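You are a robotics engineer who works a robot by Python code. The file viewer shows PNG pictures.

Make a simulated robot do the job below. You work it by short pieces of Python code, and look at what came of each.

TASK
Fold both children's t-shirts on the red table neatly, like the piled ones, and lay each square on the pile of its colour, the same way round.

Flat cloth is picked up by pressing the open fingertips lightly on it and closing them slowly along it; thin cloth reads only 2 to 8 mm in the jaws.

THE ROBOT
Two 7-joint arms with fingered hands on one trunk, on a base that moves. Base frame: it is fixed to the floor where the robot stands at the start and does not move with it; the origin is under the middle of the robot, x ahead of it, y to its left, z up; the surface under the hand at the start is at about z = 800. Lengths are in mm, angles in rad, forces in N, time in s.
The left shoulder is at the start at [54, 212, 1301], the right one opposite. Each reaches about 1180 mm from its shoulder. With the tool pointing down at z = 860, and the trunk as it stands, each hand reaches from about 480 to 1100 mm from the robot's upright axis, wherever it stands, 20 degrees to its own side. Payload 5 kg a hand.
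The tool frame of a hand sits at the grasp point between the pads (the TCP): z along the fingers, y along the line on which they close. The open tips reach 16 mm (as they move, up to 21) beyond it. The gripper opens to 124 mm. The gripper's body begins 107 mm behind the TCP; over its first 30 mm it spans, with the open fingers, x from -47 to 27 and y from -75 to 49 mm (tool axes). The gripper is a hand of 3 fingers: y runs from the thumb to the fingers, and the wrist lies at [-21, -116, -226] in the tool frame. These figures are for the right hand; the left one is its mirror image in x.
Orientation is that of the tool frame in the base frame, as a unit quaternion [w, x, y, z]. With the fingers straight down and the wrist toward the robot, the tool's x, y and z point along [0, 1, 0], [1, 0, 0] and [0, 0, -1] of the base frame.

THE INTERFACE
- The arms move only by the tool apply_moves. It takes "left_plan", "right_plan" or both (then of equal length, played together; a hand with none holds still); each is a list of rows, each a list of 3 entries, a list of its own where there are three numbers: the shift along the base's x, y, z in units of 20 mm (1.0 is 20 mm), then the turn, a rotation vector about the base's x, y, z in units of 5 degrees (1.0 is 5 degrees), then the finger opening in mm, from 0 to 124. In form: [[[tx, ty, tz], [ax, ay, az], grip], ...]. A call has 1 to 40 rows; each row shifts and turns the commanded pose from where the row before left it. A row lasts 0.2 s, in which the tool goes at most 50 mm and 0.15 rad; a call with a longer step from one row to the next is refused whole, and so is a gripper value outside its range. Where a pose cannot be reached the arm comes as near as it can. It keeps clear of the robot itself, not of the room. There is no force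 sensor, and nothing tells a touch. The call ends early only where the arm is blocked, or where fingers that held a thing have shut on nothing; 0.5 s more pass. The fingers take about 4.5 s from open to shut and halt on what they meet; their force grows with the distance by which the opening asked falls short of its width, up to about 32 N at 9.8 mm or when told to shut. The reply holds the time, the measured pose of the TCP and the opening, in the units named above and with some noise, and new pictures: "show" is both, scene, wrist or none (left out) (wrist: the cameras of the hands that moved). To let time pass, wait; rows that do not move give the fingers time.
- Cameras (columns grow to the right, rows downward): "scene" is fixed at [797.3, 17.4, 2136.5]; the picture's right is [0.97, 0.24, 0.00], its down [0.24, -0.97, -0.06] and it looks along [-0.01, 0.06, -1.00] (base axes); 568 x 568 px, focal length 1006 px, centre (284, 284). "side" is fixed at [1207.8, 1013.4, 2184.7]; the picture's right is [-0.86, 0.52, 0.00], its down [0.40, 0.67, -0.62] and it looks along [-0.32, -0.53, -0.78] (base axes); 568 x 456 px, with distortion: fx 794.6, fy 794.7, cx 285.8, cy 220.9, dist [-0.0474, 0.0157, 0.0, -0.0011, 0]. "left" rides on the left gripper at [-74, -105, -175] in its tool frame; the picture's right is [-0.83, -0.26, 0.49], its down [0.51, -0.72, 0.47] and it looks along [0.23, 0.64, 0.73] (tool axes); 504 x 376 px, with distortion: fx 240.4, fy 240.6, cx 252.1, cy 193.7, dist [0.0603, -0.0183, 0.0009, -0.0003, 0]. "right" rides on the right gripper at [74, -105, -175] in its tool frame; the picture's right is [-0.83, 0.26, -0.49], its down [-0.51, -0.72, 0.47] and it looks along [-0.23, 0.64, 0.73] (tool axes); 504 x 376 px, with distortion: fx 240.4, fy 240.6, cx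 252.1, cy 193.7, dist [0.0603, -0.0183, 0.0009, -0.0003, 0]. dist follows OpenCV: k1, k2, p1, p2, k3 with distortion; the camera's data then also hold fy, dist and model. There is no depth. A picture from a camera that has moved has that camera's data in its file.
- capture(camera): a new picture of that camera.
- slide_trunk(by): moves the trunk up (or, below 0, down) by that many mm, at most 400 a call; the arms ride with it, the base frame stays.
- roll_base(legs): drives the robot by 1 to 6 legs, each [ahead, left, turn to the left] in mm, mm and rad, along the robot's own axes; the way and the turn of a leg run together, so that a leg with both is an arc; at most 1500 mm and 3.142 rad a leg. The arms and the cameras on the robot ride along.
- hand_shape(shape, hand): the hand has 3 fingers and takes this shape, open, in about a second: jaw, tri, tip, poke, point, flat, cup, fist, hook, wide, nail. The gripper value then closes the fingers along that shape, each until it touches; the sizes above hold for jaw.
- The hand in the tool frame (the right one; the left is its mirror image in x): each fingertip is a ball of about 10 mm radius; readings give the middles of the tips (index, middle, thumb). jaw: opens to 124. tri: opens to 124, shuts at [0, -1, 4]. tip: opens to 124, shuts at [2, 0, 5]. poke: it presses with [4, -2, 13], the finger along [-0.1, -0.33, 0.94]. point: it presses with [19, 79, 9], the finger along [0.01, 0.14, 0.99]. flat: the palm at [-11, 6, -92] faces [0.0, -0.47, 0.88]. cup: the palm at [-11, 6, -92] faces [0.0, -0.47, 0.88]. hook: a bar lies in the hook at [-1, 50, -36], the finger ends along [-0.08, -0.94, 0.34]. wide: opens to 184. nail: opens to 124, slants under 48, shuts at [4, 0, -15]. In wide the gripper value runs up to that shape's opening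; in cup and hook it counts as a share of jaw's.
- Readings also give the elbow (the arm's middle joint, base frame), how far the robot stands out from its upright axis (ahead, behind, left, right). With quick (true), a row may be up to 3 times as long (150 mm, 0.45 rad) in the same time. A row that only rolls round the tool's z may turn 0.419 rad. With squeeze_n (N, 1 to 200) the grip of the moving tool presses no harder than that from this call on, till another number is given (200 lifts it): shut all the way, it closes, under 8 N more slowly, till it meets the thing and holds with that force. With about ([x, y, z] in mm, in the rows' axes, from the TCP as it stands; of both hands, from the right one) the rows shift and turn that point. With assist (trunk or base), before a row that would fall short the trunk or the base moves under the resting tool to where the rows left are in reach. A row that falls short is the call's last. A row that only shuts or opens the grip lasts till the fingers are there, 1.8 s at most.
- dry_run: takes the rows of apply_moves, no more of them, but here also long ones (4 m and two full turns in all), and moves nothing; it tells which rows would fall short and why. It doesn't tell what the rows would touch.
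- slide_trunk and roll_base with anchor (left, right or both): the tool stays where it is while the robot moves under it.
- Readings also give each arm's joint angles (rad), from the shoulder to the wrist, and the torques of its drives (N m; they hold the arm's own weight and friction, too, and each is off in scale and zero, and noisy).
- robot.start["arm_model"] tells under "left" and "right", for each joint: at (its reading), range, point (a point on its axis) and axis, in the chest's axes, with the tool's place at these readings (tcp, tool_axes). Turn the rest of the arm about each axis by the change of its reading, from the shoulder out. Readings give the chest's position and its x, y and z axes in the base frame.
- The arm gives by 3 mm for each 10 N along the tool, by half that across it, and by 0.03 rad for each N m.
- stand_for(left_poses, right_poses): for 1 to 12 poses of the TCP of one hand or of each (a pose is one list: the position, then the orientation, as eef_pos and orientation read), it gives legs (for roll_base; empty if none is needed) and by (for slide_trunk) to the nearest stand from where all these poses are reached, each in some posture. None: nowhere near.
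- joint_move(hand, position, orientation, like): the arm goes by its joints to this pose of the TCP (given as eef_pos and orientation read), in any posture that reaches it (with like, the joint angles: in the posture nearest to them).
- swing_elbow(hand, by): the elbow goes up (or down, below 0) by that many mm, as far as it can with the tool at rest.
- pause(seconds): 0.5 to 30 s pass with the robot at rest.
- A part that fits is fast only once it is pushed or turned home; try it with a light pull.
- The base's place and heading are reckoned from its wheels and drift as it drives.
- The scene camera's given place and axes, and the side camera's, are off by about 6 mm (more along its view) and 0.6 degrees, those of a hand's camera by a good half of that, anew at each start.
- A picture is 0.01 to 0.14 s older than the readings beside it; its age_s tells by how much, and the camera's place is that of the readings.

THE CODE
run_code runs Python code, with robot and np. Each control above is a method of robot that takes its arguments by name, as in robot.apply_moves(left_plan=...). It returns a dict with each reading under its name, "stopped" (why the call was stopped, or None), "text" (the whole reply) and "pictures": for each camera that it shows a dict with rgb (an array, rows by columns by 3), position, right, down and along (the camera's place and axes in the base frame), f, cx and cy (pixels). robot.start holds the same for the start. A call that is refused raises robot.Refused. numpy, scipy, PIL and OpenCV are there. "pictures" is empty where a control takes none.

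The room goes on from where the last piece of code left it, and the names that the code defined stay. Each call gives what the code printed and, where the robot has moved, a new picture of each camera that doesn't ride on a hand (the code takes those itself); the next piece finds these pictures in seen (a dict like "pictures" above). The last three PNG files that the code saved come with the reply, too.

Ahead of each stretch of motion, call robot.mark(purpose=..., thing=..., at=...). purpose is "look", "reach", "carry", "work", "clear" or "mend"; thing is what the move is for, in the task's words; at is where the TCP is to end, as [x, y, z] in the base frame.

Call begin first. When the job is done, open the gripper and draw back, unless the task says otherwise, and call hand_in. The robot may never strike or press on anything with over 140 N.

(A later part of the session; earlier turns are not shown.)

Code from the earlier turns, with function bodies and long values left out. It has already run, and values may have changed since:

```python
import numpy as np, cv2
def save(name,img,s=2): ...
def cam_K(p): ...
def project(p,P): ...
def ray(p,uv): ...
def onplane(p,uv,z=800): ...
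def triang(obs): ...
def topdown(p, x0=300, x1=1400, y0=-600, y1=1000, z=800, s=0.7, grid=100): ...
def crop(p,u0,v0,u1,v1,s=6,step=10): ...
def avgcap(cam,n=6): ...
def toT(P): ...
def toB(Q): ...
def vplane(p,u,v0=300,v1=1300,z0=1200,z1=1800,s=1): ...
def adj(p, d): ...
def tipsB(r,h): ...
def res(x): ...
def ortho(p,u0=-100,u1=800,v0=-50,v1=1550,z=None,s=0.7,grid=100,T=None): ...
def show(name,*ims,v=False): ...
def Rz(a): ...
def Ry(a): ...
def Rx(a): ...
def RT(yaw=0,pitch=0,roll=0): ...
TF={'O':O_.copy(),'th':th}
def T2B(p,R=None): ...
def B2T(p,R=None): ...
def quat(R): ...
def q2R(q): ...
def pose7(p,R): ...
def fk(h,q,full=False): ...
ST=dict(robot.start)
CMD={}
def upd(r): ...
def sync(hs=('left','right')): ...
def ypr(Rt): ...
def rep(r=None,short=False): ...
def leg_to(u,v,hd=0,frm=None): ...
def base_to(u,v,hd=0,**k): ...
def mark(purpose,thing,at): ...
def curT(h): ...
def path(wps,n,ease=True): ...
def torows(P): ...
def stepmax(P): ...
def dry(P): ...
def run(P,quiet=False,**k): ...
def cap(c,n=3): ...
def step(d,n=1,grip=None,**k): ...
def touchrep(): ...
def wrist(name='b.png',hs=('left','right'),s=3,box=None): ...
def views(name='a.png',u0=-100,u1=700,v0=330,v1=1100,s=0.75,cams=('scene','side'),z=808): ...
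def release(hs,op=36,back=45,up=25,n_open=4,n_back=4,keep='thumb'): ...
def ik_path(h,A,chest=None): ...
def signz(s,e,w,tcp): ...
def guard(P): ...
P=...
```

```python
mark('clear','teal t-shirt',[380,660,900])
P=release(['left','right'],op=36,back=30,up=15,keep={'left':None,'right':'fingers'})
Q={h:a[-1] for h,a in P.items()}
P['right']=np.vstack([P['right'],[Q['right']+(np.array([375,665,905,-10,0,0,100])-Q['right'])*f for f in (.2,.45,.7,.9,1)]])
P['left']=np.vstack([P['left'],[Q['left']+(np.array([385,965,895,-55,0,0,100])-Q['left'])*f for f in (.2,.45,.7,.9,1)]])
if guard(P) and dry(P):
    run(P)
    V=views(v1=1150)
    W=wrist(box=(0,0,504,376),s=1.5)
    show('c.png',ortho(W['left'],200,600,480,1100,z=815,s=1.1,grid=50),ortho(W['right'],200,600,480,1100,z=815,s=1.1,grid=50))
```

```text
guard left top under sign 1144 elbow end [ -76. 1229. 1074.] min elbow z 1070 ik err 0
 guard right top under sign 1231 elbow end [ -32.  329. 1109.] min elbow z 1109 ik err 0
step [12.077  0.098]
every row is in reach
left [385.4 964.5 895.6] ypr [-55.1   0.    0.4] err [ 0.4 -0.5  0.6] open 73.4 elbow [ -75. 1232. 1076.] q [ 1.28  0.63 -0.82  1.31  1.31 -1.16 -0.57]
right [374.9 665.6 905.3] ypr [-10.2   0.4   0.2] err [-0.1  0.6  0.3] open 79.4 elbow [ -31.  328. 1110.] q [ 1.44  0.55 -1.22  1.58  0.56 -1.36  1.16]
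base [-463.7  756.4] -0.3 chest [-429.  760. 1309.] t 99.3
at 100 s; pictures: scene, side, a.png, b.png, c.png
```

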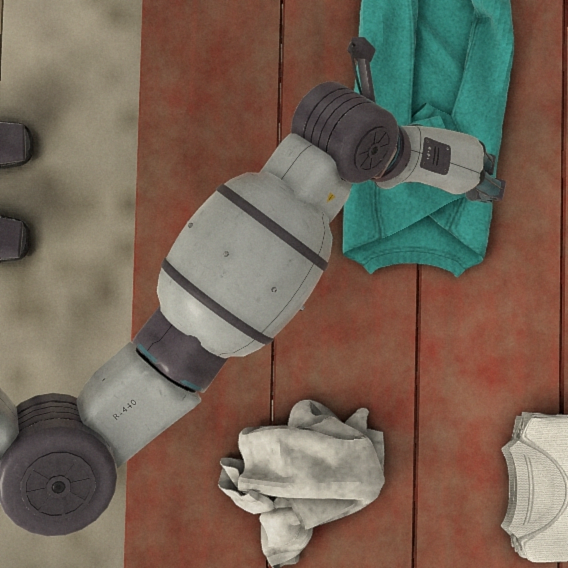

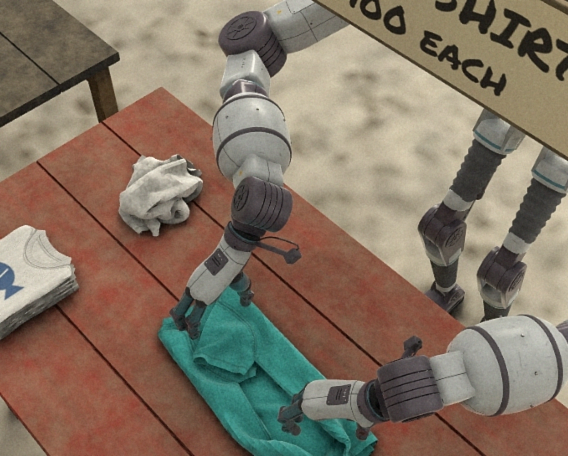

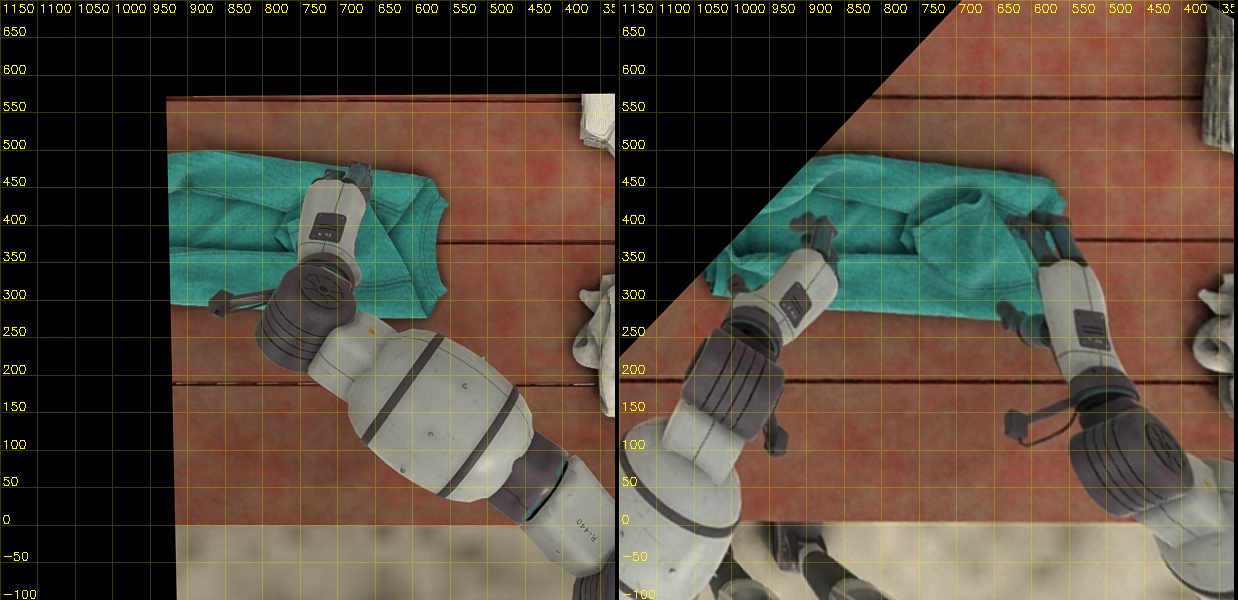

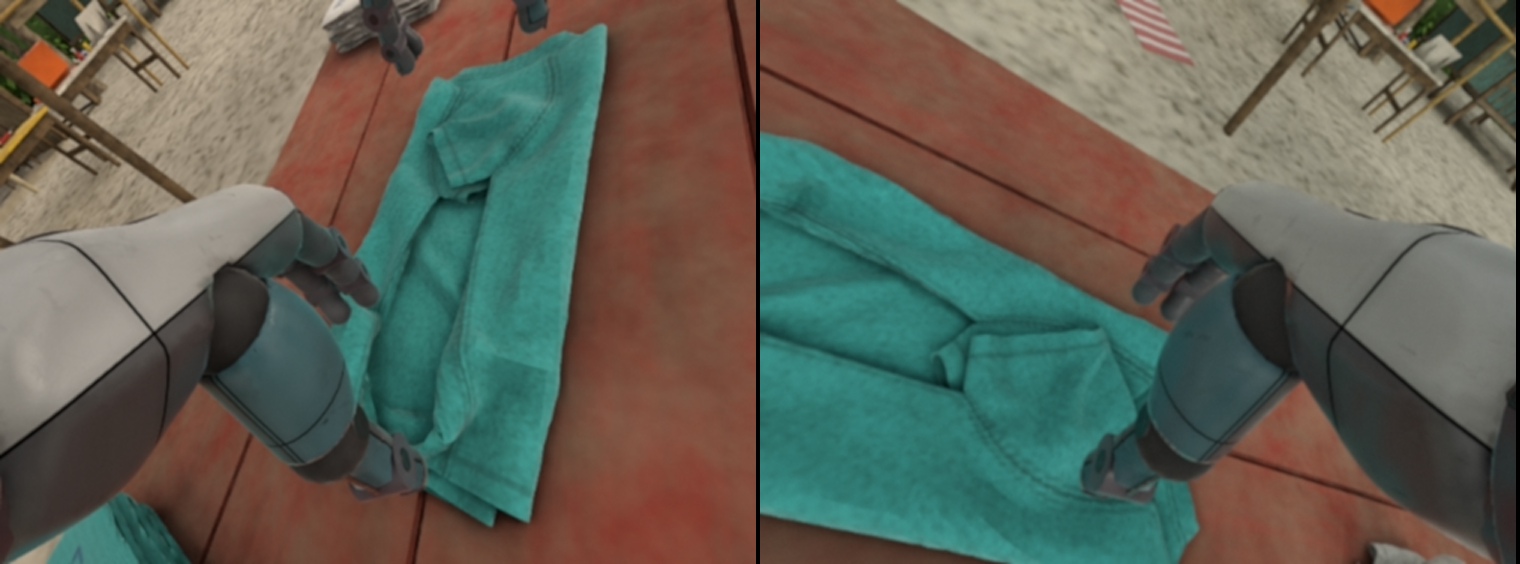

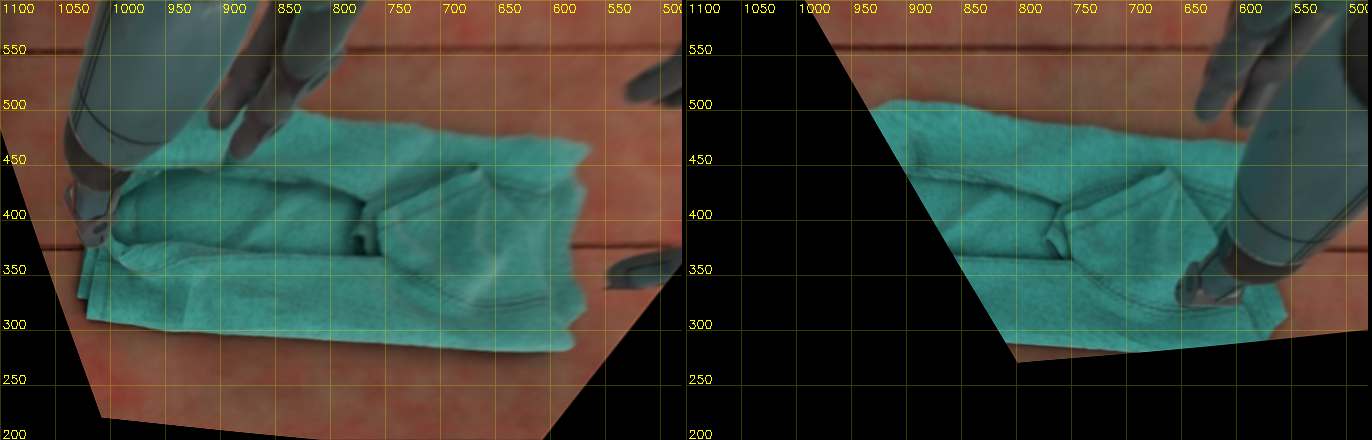

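```python
mark('reach','teal t-shirt',[378,690,824])
P=path({'right':[[378,688,860,-10,0,0,110],[378,690,830,-10,0,0,110]],'left':[[394,920,860,-50,0,0,110],[395,915,828,-50,0,0,110]]},7)
if guard(P) and dry(P):
    run(P,quiet=True);touchrep()
def touch(hs,dz=2.5,want=1.8,maxn=5,base=None):
    "lower until the measured z lags the command by about want"
    for i in range(maxn):
        d={}
        for h in hs:
            e=ST[h+'_eef_pos'][2]-CMD[h][0][2]
            if e<want-0.6: d[h]=(0,0,-(dz if e<0.6 else want-e+0.3))
        if not d: break
        step(d)
    touchrep()
touch(['left','right'],dz=3)
```

```text
guard right top under sign 1181 elbow end [ -32.  357. 1079.] min elbow z 1079 ik err 0
 guard left top under sign 1060 elbow end [ -69. 1194. 1047.] min elbow z 1047 ik err 0
step [17.942  0.032]
every row is in reach
l cmd z 828.0 err [ 1.  -0.2  0.7] op 110.9 tips [[-8.7, 65.4, 4.8], [16.0, 64.4, 5.1], [-0.6, -66.0, 3.8]] tq [34.   8.8 18.4 11.4  0.8  1.5  0.2]
r cmd z 830.0 err [0.3 0.4 0.2] op 109.9 tips [[8.9, 63.9, 5.0], [-16.6, 64.7, 4.9], [0.2, -66.4, 4.6]] tq [46.5  5.1 18.9 12.3 -1.3  0.4  0.2]
l cmd z 820.4 err [0.8 0.1 1.3] op 110.7 tips [[-8.7, 65.4, 4.8], [16.0, 64.4, 5.1], [-0.6, -66.0, 3.8]] tq [33.6  9.5 16.7 10.   0.9  1.3  0.2]
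r cmd z 821.0 err [-0.1  0.4  1.4] op 109.9 tips [[8.9, 63.9, 5.0], [-16.5, 65.2, 3.8], [0.0, -67.2, 3.1]] tq [44.4  3.5 17.6 10.6 -0.7  0.4  0. ]
at 105 s; pictures: scene, side
```

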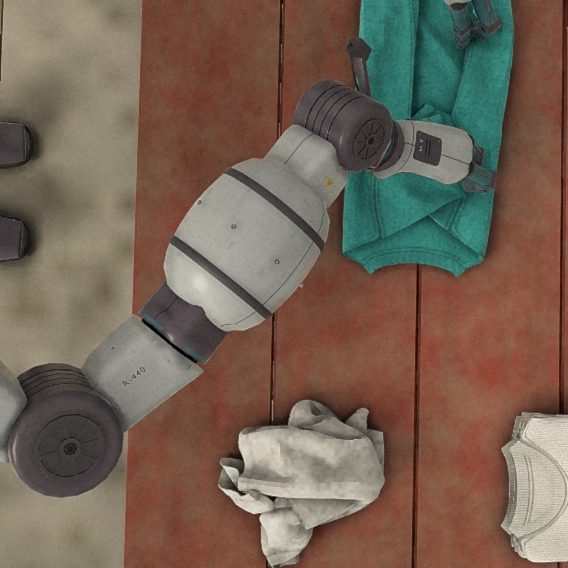

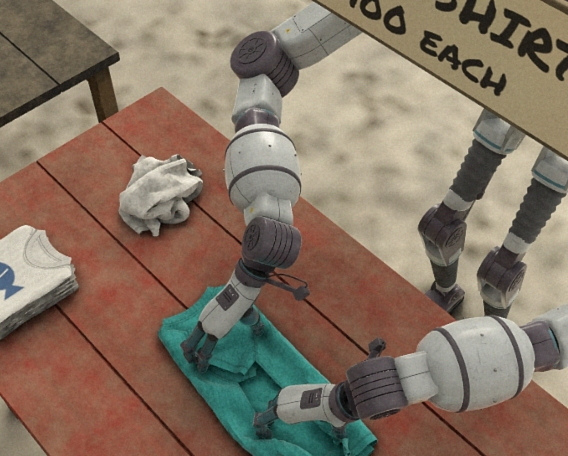

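```python
def rigid(hs,ang,center_to,n,center=None,f0=0,f1=1,start=None,ease=True):
    S={h:(start[h] if start else curT(h)) for h in hs}
    c0=np.mean([S[h][:2] for h in hs],0) if center is None else np.array(center,float)
    t=np.arange(1,n+1)/n
    if ease:
        a=min(0.25,2.0/n); vmax=1/(1-a)
        t=np.where(t<a,vmax*t*t/(2*a),np.where(t>1-a,1-vmax*(1-t)**2/(2*a),vmax*(t-a/2)))
    P={}
    for h in hs:
        A=[]
        for f in f0+(f1-f0)*t:
            e=S[h].copy();M=Rz(ang*f)[:2,:2]
            e[:2]=c0+(np.array(center_to)-c0)*f+M@(S[h][:2]-c0);e[3]+=ang*f;A.append(e)
        P[h]=np.array(A)
    return P
mark('carry','teal t-shirt: slide it to the table edge',[303,760,821])
S0={h:curT(h) for h in ('left','right')}
Pf=rigid(['left','right'],94.7,[190,760],22); guard(Pf); ok=dry(Pf)
if ok:
    run(rigid(['left','right'],94.7,[190,760],9,f1=0.35,start=S0));touchrep()
    V=views(v1=1150)
    W=wrist(box=(0,0,504,376),s=1.5)
```

```text
guard left top under sign 1126 elbow end [-281.  986.  840.] min elbow z 840 ik err 19
 guard right top under sign 1195 elbow end [ -18.  356. 1107.] min elbow z 1075 ik err 0
step [19.373  0.083]
every row is in reach
left [263.4 886.7 821.7] ypr [-17.   -0.    0.3] err [0.1 0.2 1.3] open 111.0 elbow [-161. 1239.  989.] q [ 0.97  0.65 -0.82  1.82  0.55 -1.2   0.55]
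right [372.  689.4 822.8] ypr [23.   0.4 -0.3] err [-0.1  0.6  1.8] open 110.2 elbow [ -41.  317. 1103.] q [ 1.43  0.57 -1.33  1.46  0.81 -0.91  0.58]
base [-463.7  756.4] -0.3 chest [-430.  760. 1308.] t 107.1
l cmd z 820.4 err [0.1 0.2 1.3] op 111.0 tips [[-8.7, 65.4, 4.8], [15.9, 64.9, 4.9], [-0.6, -66.0, 3.8]] tq [25.6 12.4 17.8 10.6 -0.4  1.5  0.1]
r cmd z 821.0 err [-0.1  0.6  1.8] op 110.2 tips [[8.9, 63.9, 5.0], [-15.9, 65.0, 5.2], [0.4, -66.1, 3.0]] tq [43.4  6.8 17.5  9.9 -0.4  0.5  0.1]
at 107 s; pictures: scene, side, a.png, b.png
```

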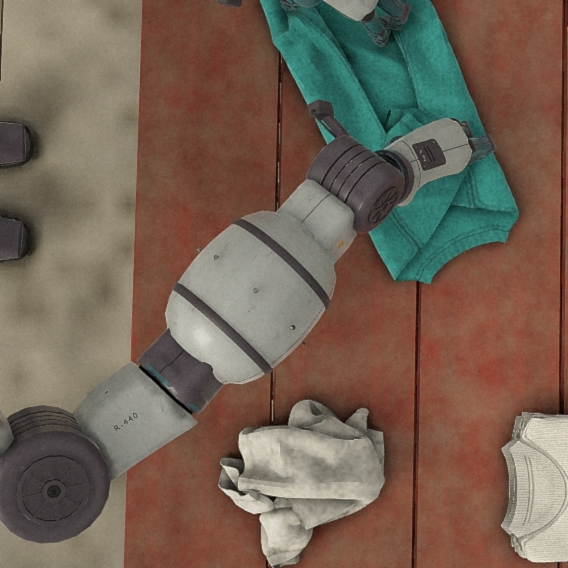

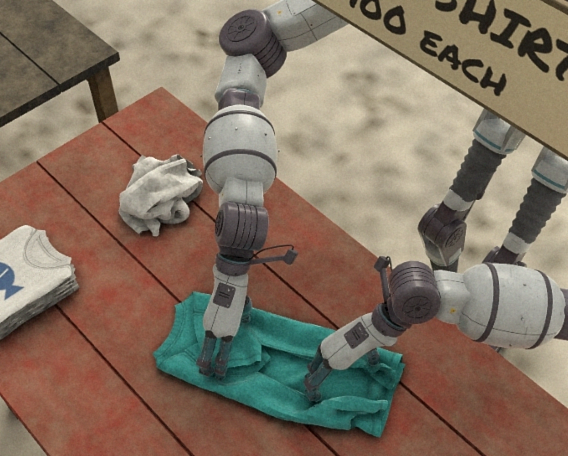

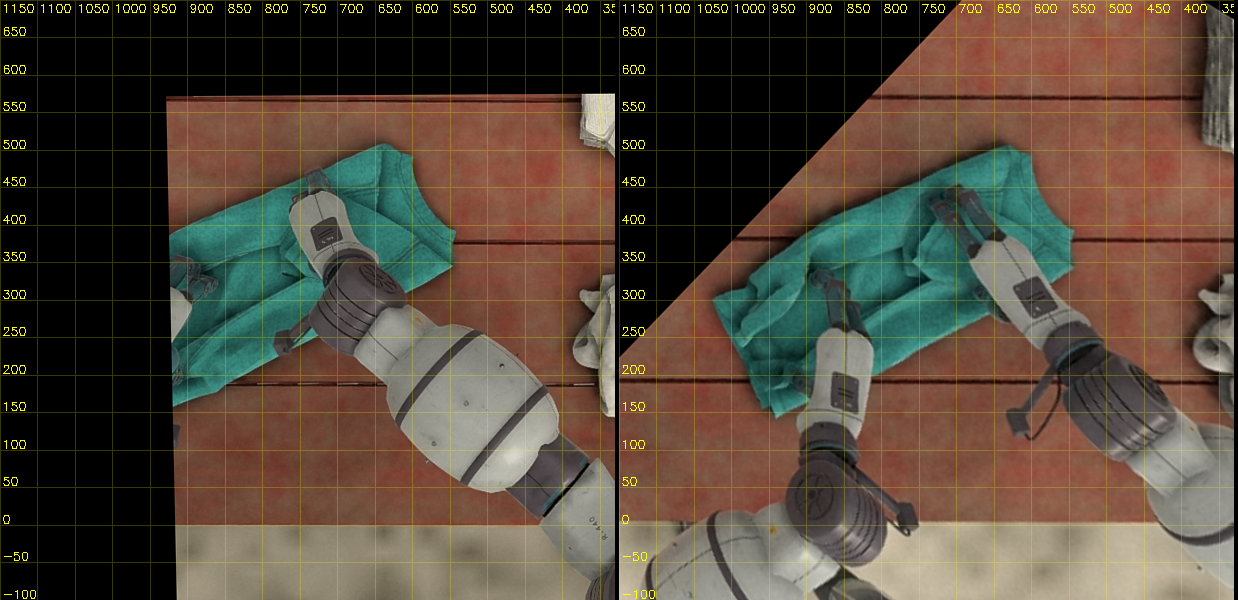

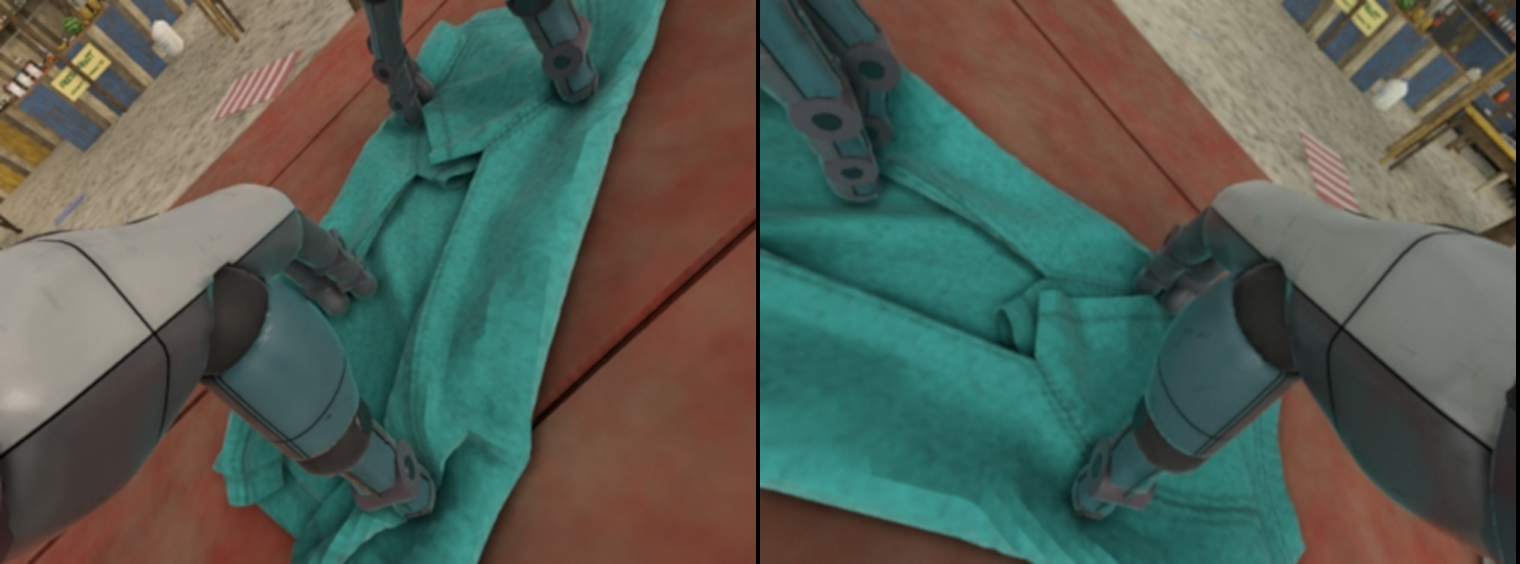

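```python
P=rigid(['left','right'],94.7,[190,760],15,f0=0.35,start=S0)
guard(P)
if dry(P):
    run(P);touchrep()
    V=views(u0=-150,u1=600,v0=450,v1=1050)
    W=wrist(box=(0,0,504,376),s=1.5)
```

```text
guard left top under sign 1126 elbow end [-282.  983.  839.] min elbow z 839 ik err 19
 guard right top under sign 1197 elbow end [ -17.  355. 1109.] min elbow z 1104 ik err 0
step [18.96   0.083]
every row is in reach
left [ 77.6 758.8 821.7] ypr [44.7 -0.1  0.3] err [ 0.4 -0.4  1.3] open 111.0 elbow [-308.  949.  833.] q [ 0.52  0.   -0.67  2.04 -0.61 -2.    1.15]
right [303.2 761.6 823. ] ypr [84.2  0.6 -0.1] err [0.4 0.9 2. ] open 110.6 elbow [ -19.  354. 1105.] q [ 1.46  0.49 -1.33  1.32  1.63 -0.99 -0.84]
base [-463.7  756.4] -0.3 chest [-429.  760. 1308.] t 110.6
l cmd z 820.4 err [ 0.4 -0.4  1.3] op 111.0 tips [[-8.7, 65.4, 4.8], [15.9, 64.9, 4.9], [-0.6, -66.0, 3.8]] tq [ 15.6 -13.6   1.3  14.7  -1.4   1.    0.1]
r cmd z 821.0 err [0.4 0.9 2. ] op 110.6 tips [[8.9, 63.9, 5.0], [-14.6, 63.9, 4.8], [0.4, -66.1, 3.0]] tq [45.7  3.  16.3  9.4  0.7 -0.   0.2]
at 111 s; pictures: scene, side, a.png, b.png
```

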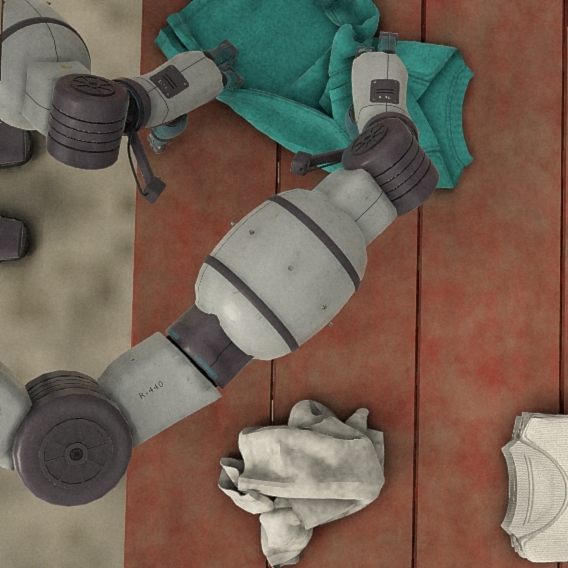

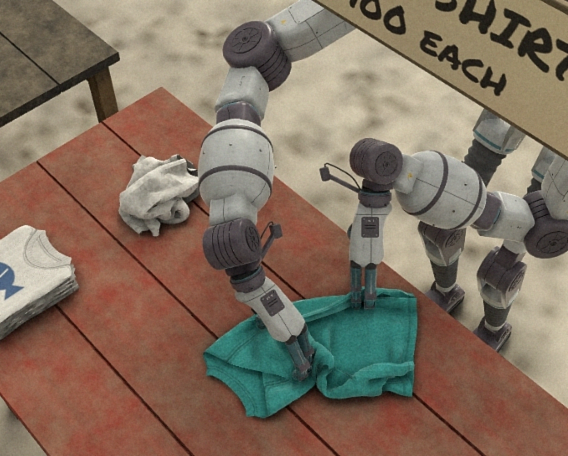

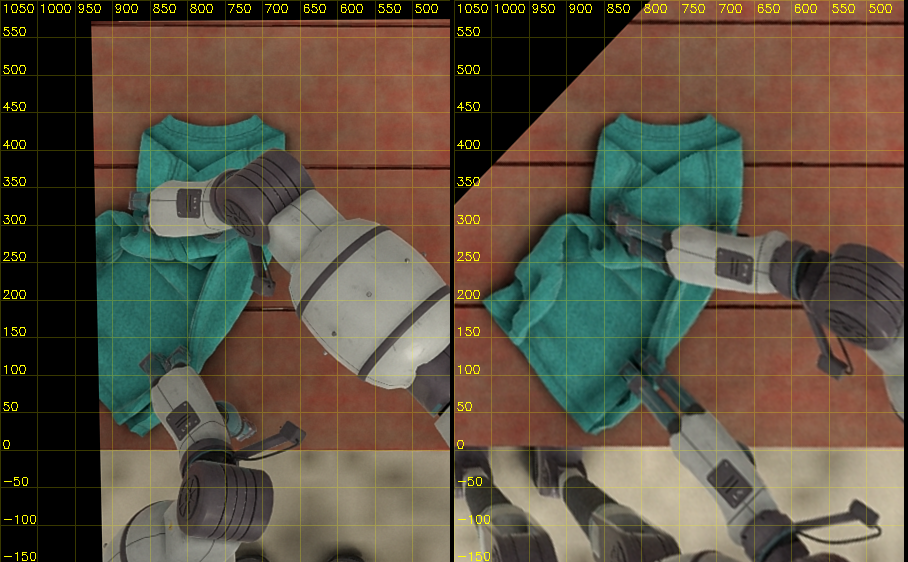

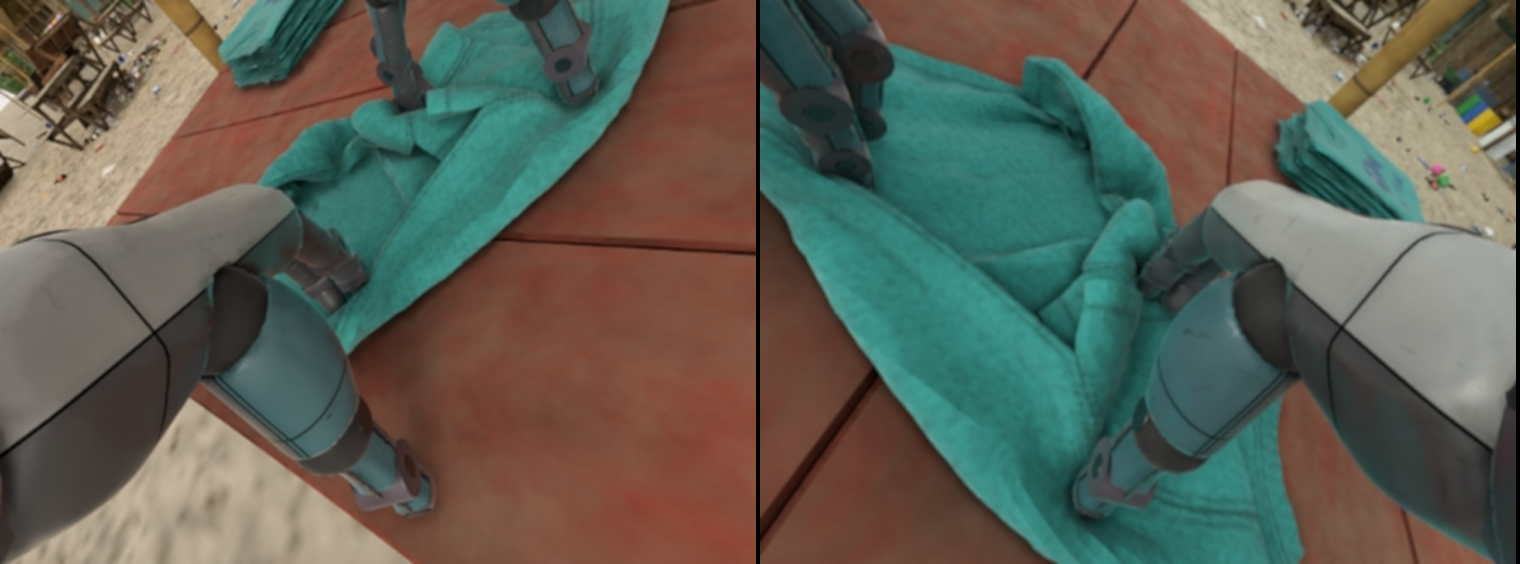

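```python
mark('mend','teal t-shirt: hem half',[110,900,820])
P=path({'left':[[78,760,860,44,0,0,110],[60,830,915,20,0,0,110],[40,960,925,-20,0,0,110]]},14)
guard(P)
if dry(P):
    run(P)
    V=views(u0=-100,u1=500,v0=600,v1=1100,s=1.2)
    W=wrist(box=(0,0,504,376),s=1.5)
    show('c.png',ortho(W['left'],-50,450,600,1100,z=812,s=1.3,grid=50),ortho(W['right'],-50,450,600,1100,z=812,s=1.3,grid=50))
```

```text
guard left top under sign 1230 elbow end [-367. 1154.  859.] min elbow z 830 ik err 3
step [27.3    0.132]
every row is in reach
left [ 40.3 960.2 926. ] ypr [-20.3  -0.1   0.4] err [0.3 0.2 1. ] open 111.0 elbow [-361. 1199.  881.] q [ 0.39  0.5  -0.1   2.45  0.54 -1.66  0.18]
right [302.9 761.9 822.9] ypr [84.6  0.5 -0.5] err [0.1 1.2 1.9] open 111.0 elbow [ -19.  354. 1105.] q [ 1.46  0.49 -1.33  1.32  1.63 -0.99 -0.85]
base [-463.7  756.2] -0.3 chest [-429.  760. 1308.] t 114.4
at 114 s; pictures: scene, side, a.png, b.png, c.png
```

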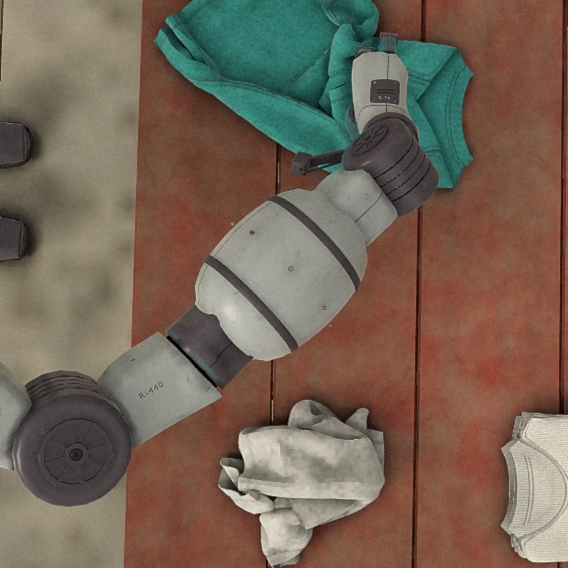

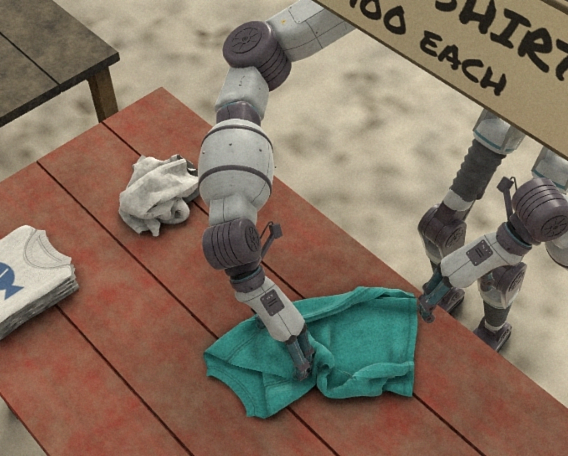

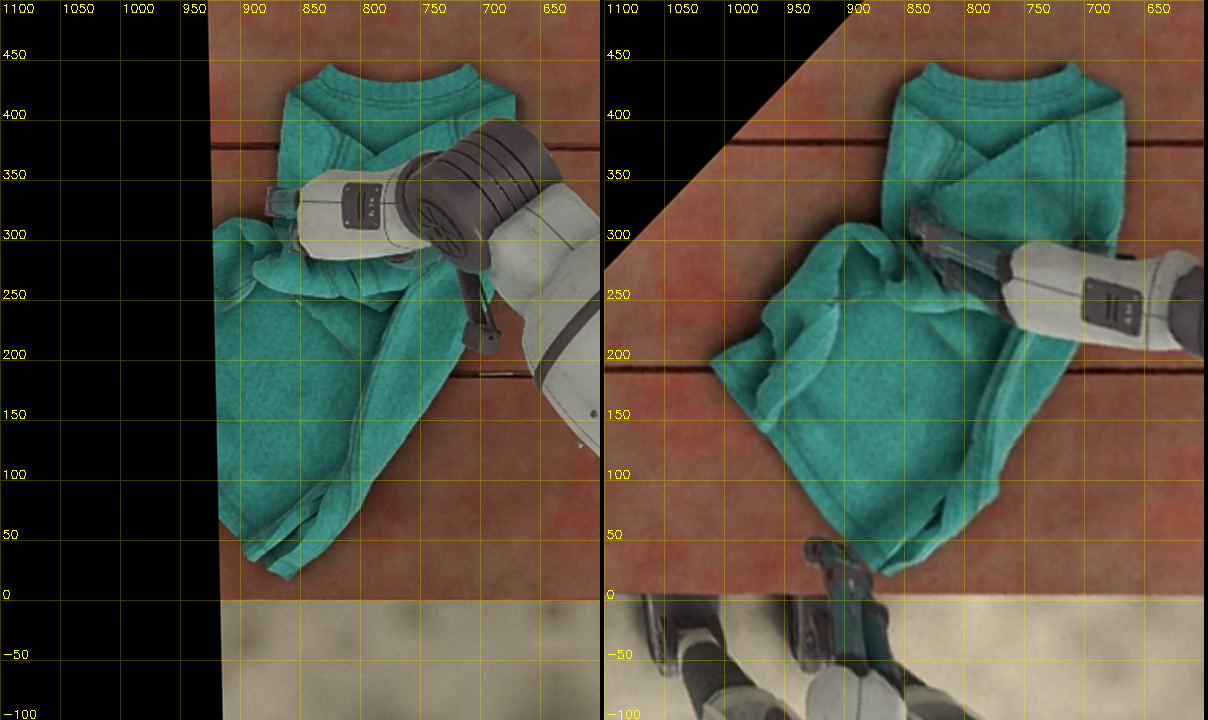

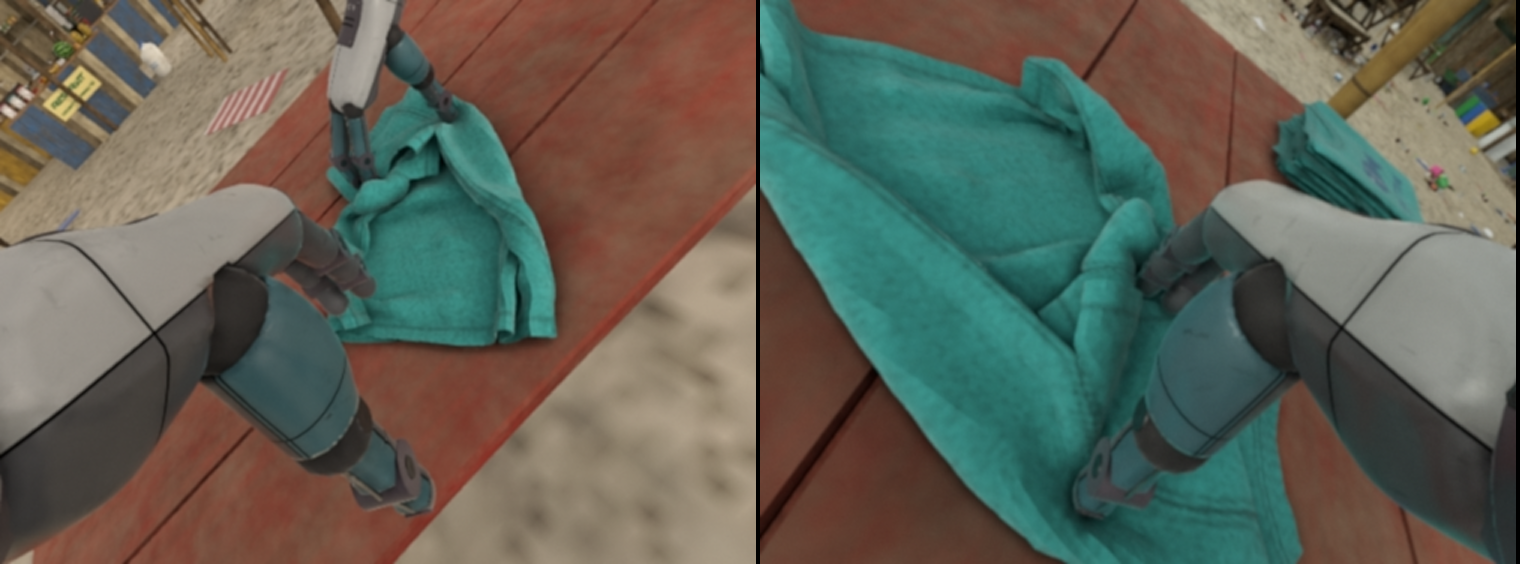

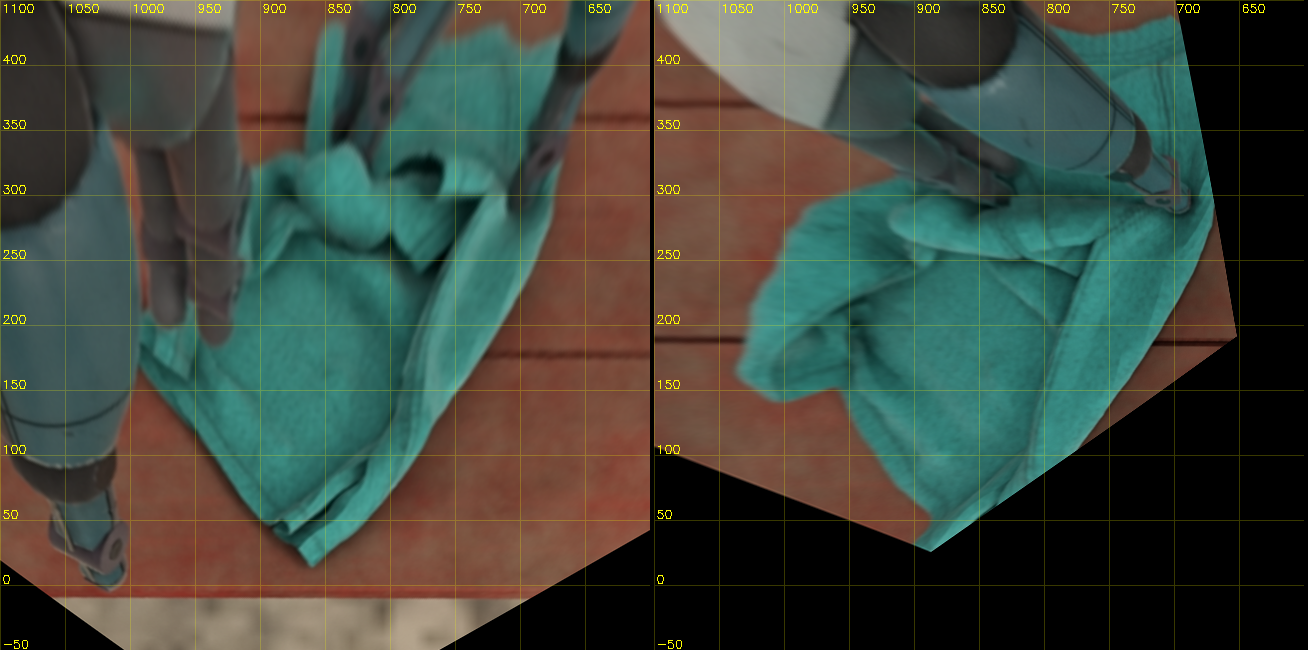

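```python
def force(h,tq0):
    "estimated external force on the hand (table frame), from the change of joint torques"
    Ca=np.array(ST['chest axes']).T
    p,R,pts,ax=fk(h,ST[h+'_joint angles'],True);J=np.cross(ax,p-pts)/1000
    d=np.array(ST[h+'_joint torques'])-tq0
    F=-np.linalg.lstsq(J[:6],d[:6],rcond=None)[0]
    return Rz(np.degrees(TF['th'])).T@Ca@F
P=path({'left':[[130,895,900,-42,0,0,80],[176,856,850,-51,0,0,80],[176,855,824,-51,0,0,80]]},12)
guard(P)
if dry(P):
    run(P,quiet=True);touchrep();tq0=np.array(ST['left_joint torques'])
    step({'left':(0,0,-9)},2);touchrep();print(force('left',tq0))
```

```text
guard left top under sign 1230 elbow end [-245. 1151.  888.] min elbow z 881 ik err 0
step [27.419  0.08 ]
every row is in reach
l cmd z 824.0 err [0.4 0.2 0.8] op 80.3 tips [[-8.7, 49.7, 4.6], [15.5, 49.9, 4.9], [-0.4, -51.1, 4.1]] tq [22.2  9.2 11.1 14.6  0.7  1.7  0.2]
r cmd z 821.0 err [0.1 1.4 1.6] op 110.1 tips [[9.0, 65.0, 5.2], [-14.5, 65.0, 5.4], [0.4, -66.1, 3.0]] tq [44.7  3.6 17.   9.3  0.5  0.3  0.2]
l cmd z 815.0 err [ 1.  -0.2  1.9] op 80.2 tips [[-8.7, 49.7, 4.6], [15.5, 49.9, 4.9], [-0.4, -51.1, 4.1]] tq [19.3  8.1  9.4 12.3  0.5  1.   0.1]
r cmd z 821.0 err [-0.4  1.3  1.9] op 110.7 tips [[9.0, 65.0, 5.2], [-16.1, 64.6, 5.1], [0.4, -66.1, 3.0]] tq [44.2  4.2 16.6  9.5  0.4  0.1  0.2]
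[-1.01756013  2.14383968  5.74919678]
at 118 s; pictures: scene, side
```

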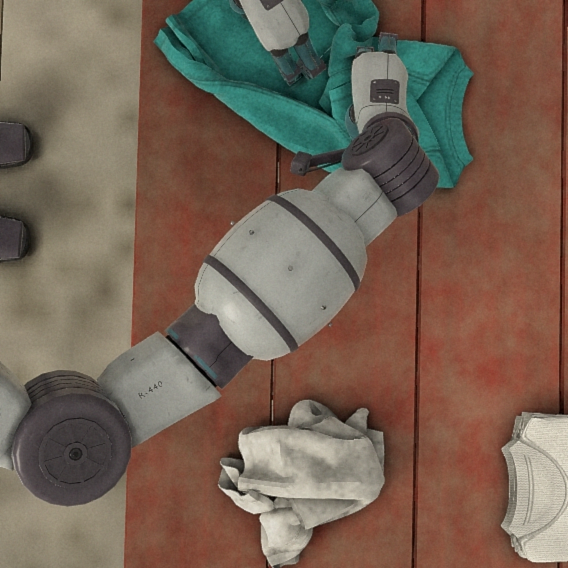

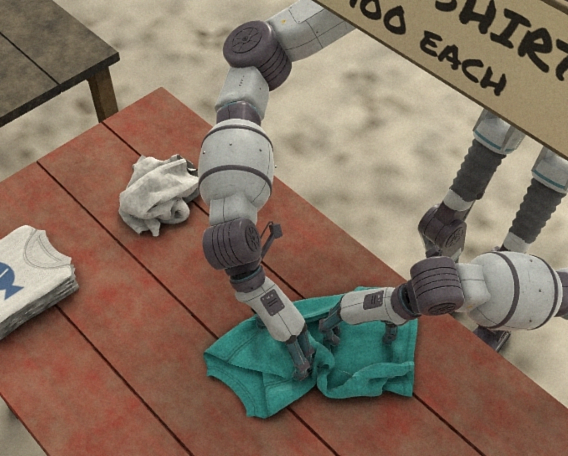

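```python
a=curT('left');a[2]-=1.5;a[4]=1.0;b=curT('right');b[2]-=1.5
run({'left':np.array([a]),'right':np.array([b])},quiet=True);touchrep()
S0={'left':curT('left')}
run(rigid(['left'],51,[223,703],7,center=[223,703],f1=0.5,start=S0));touchrep()
V=views(u0=-100,u1=500,v0=600,v1=1100,s=1.2)
```

```text
l cmd z 813.5 err [0.7 0.3 3.1] op 80.2 tips [[-8.7, 49.7, 4.6], [15.5, 49.9, 4.9], [-0.4, -51.1, 4.1]] tq [17.3 10.1  8.6 10.9  0.3  0.3  0. ]
r cmd z 819.5 err [0.  1.4 2.6] op 110.4 tips [[9.0, 65.0, 5.2], [-15.7, 64.4, 5.7], [0.4, -66.1, 3.0]] tq [42.7  4.7 15.   9.6  0.4  0.1  0.1]
left [115.5 820.6 816.4] ypr [-25.6   0.9   0.3] err [0.4 0.6 2.9] open 79.2 elbow [-325. 1091.  845.] q [ 0.48  0.28 -0.39  2.14  0.28 -1.45  0.1 ]
right [302.5 762.2 822.1] ypr [84.6  0.5 -0.5] err [-0.3  1.4  2.6] open 110.4 elbow [ -19.  354. 1105.] q [ 1.45  0.48 -1.33  1.31  1.63 -0.99 -0.85]
base [-463.7  756.4] -0.3 chest [-430.  760. 1308.] t 121.0
l cmd z 813.5 err [0.4 0.6 2.9] op 79.2 tips [[-7.9, 47.6, 4.8], [15.0, 48.6, 3.2], [0.0, -49.9, 3.6]] tq [14.3  2.2  5.5 12.8  0.   1.4  0.1]
r cmd z 819.5 err [-0.3  1.4  2.6] op 110.4 tips [[9.0, 65.0, 5.2], [-16.4, 64.7, 4.9], [0.4, -66.1, 3.0]] tq [44.5  5.  16.3  9.5  0.4  0.3  0.1]
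at 121 s; pictures: scene, side, a.png
```

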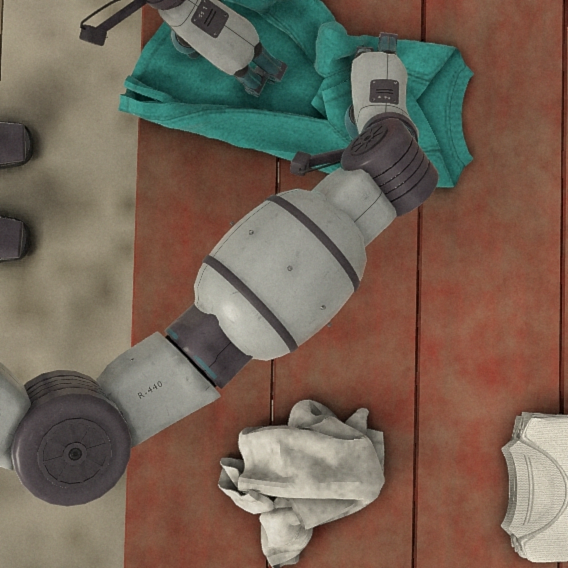

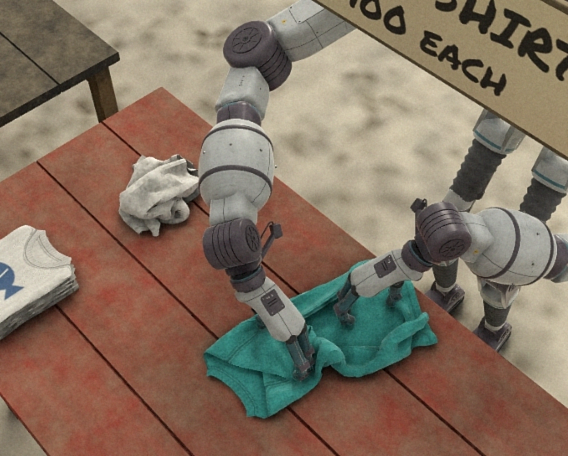

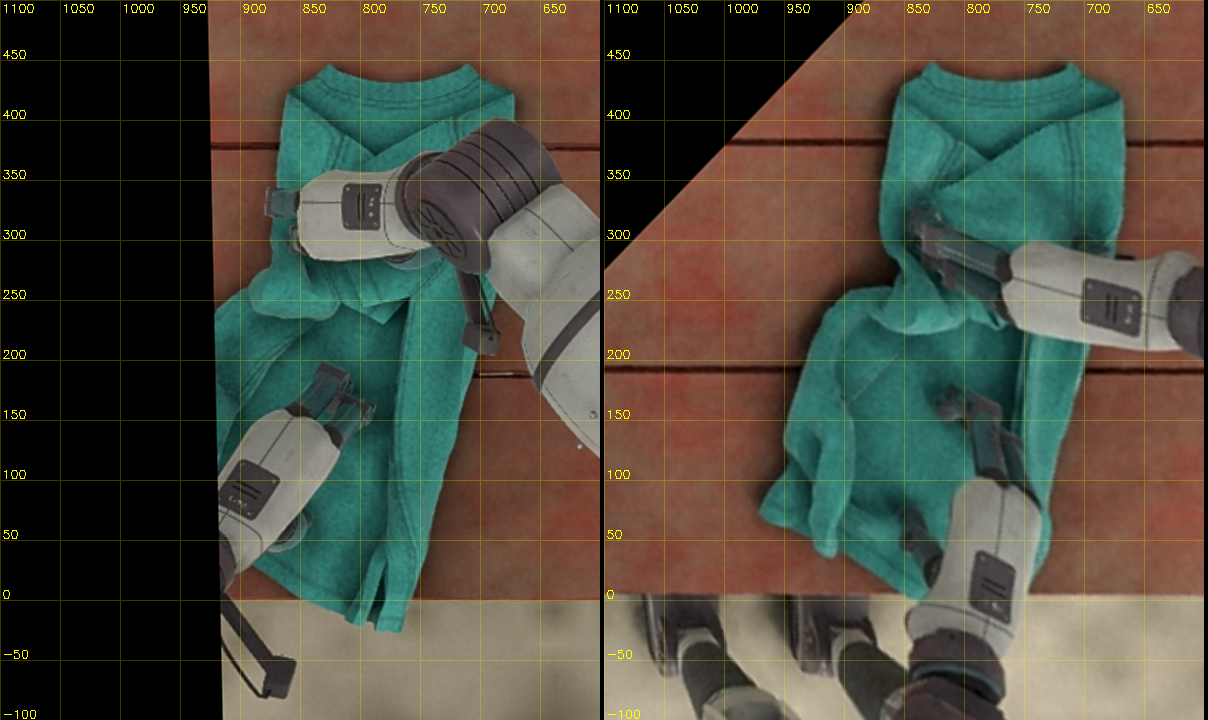

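```python
P=rigid(['left'],51,[223,703],7,center=[223,703],f0=0.5,start=S0)
if dry(P):
    run(P);touchrep()
    V=views(u0=-100,u1=500,v0=600,v1=1100,s=1.2)
    W=wrist(box=(0,0,504,376),s=1.5)
```

```text
step [13.483  0.085]
every row is in reach
left [ 75.9 762.3 816.1] ypr [-0.2  0.8  0.2] err [0.6 0.2 2.6] open 65.8 elbow [-330. 1052.  835.] q [ 0.47  0.21 -0.63  2.18 -0.17 -1.62  0.63]
right [302.6 762.1 822.4] ypr [84.6  0.7 -0.5] err [-0.2  1.3  2.9] open 110.9 elbow [ -19.  354. 1105.] q [ 1.45  0.48 -1.32  1.32  1.63 -0.99 -0.85]
base [-463.8  756.3] -0.3 chest [-430.  760. 1308.] t 124.0
l cmd z 813.5 err [0.6 0.2 2.6] op 65.8 tips [[-7.4, 42.2, 5.5], [14.4, 42.0, 3.8], [1.8, -44.0, 4.5]] tq [12.8 -3.8  3.  13.1 -0.2  1.1  0.2]
r cmd z 819.5 err [-0.2  1.3  2.9] op 110.9 tips [[9.0, 65.0, 5.2], [-16.4, 64.7, 4.9], [0.4, -66.1, 3.0]] tq [44.   4.3 16.5  9.   0.4  0.3  0. ]
at 124 s; pictures: scene, side, a.png, b.png
```

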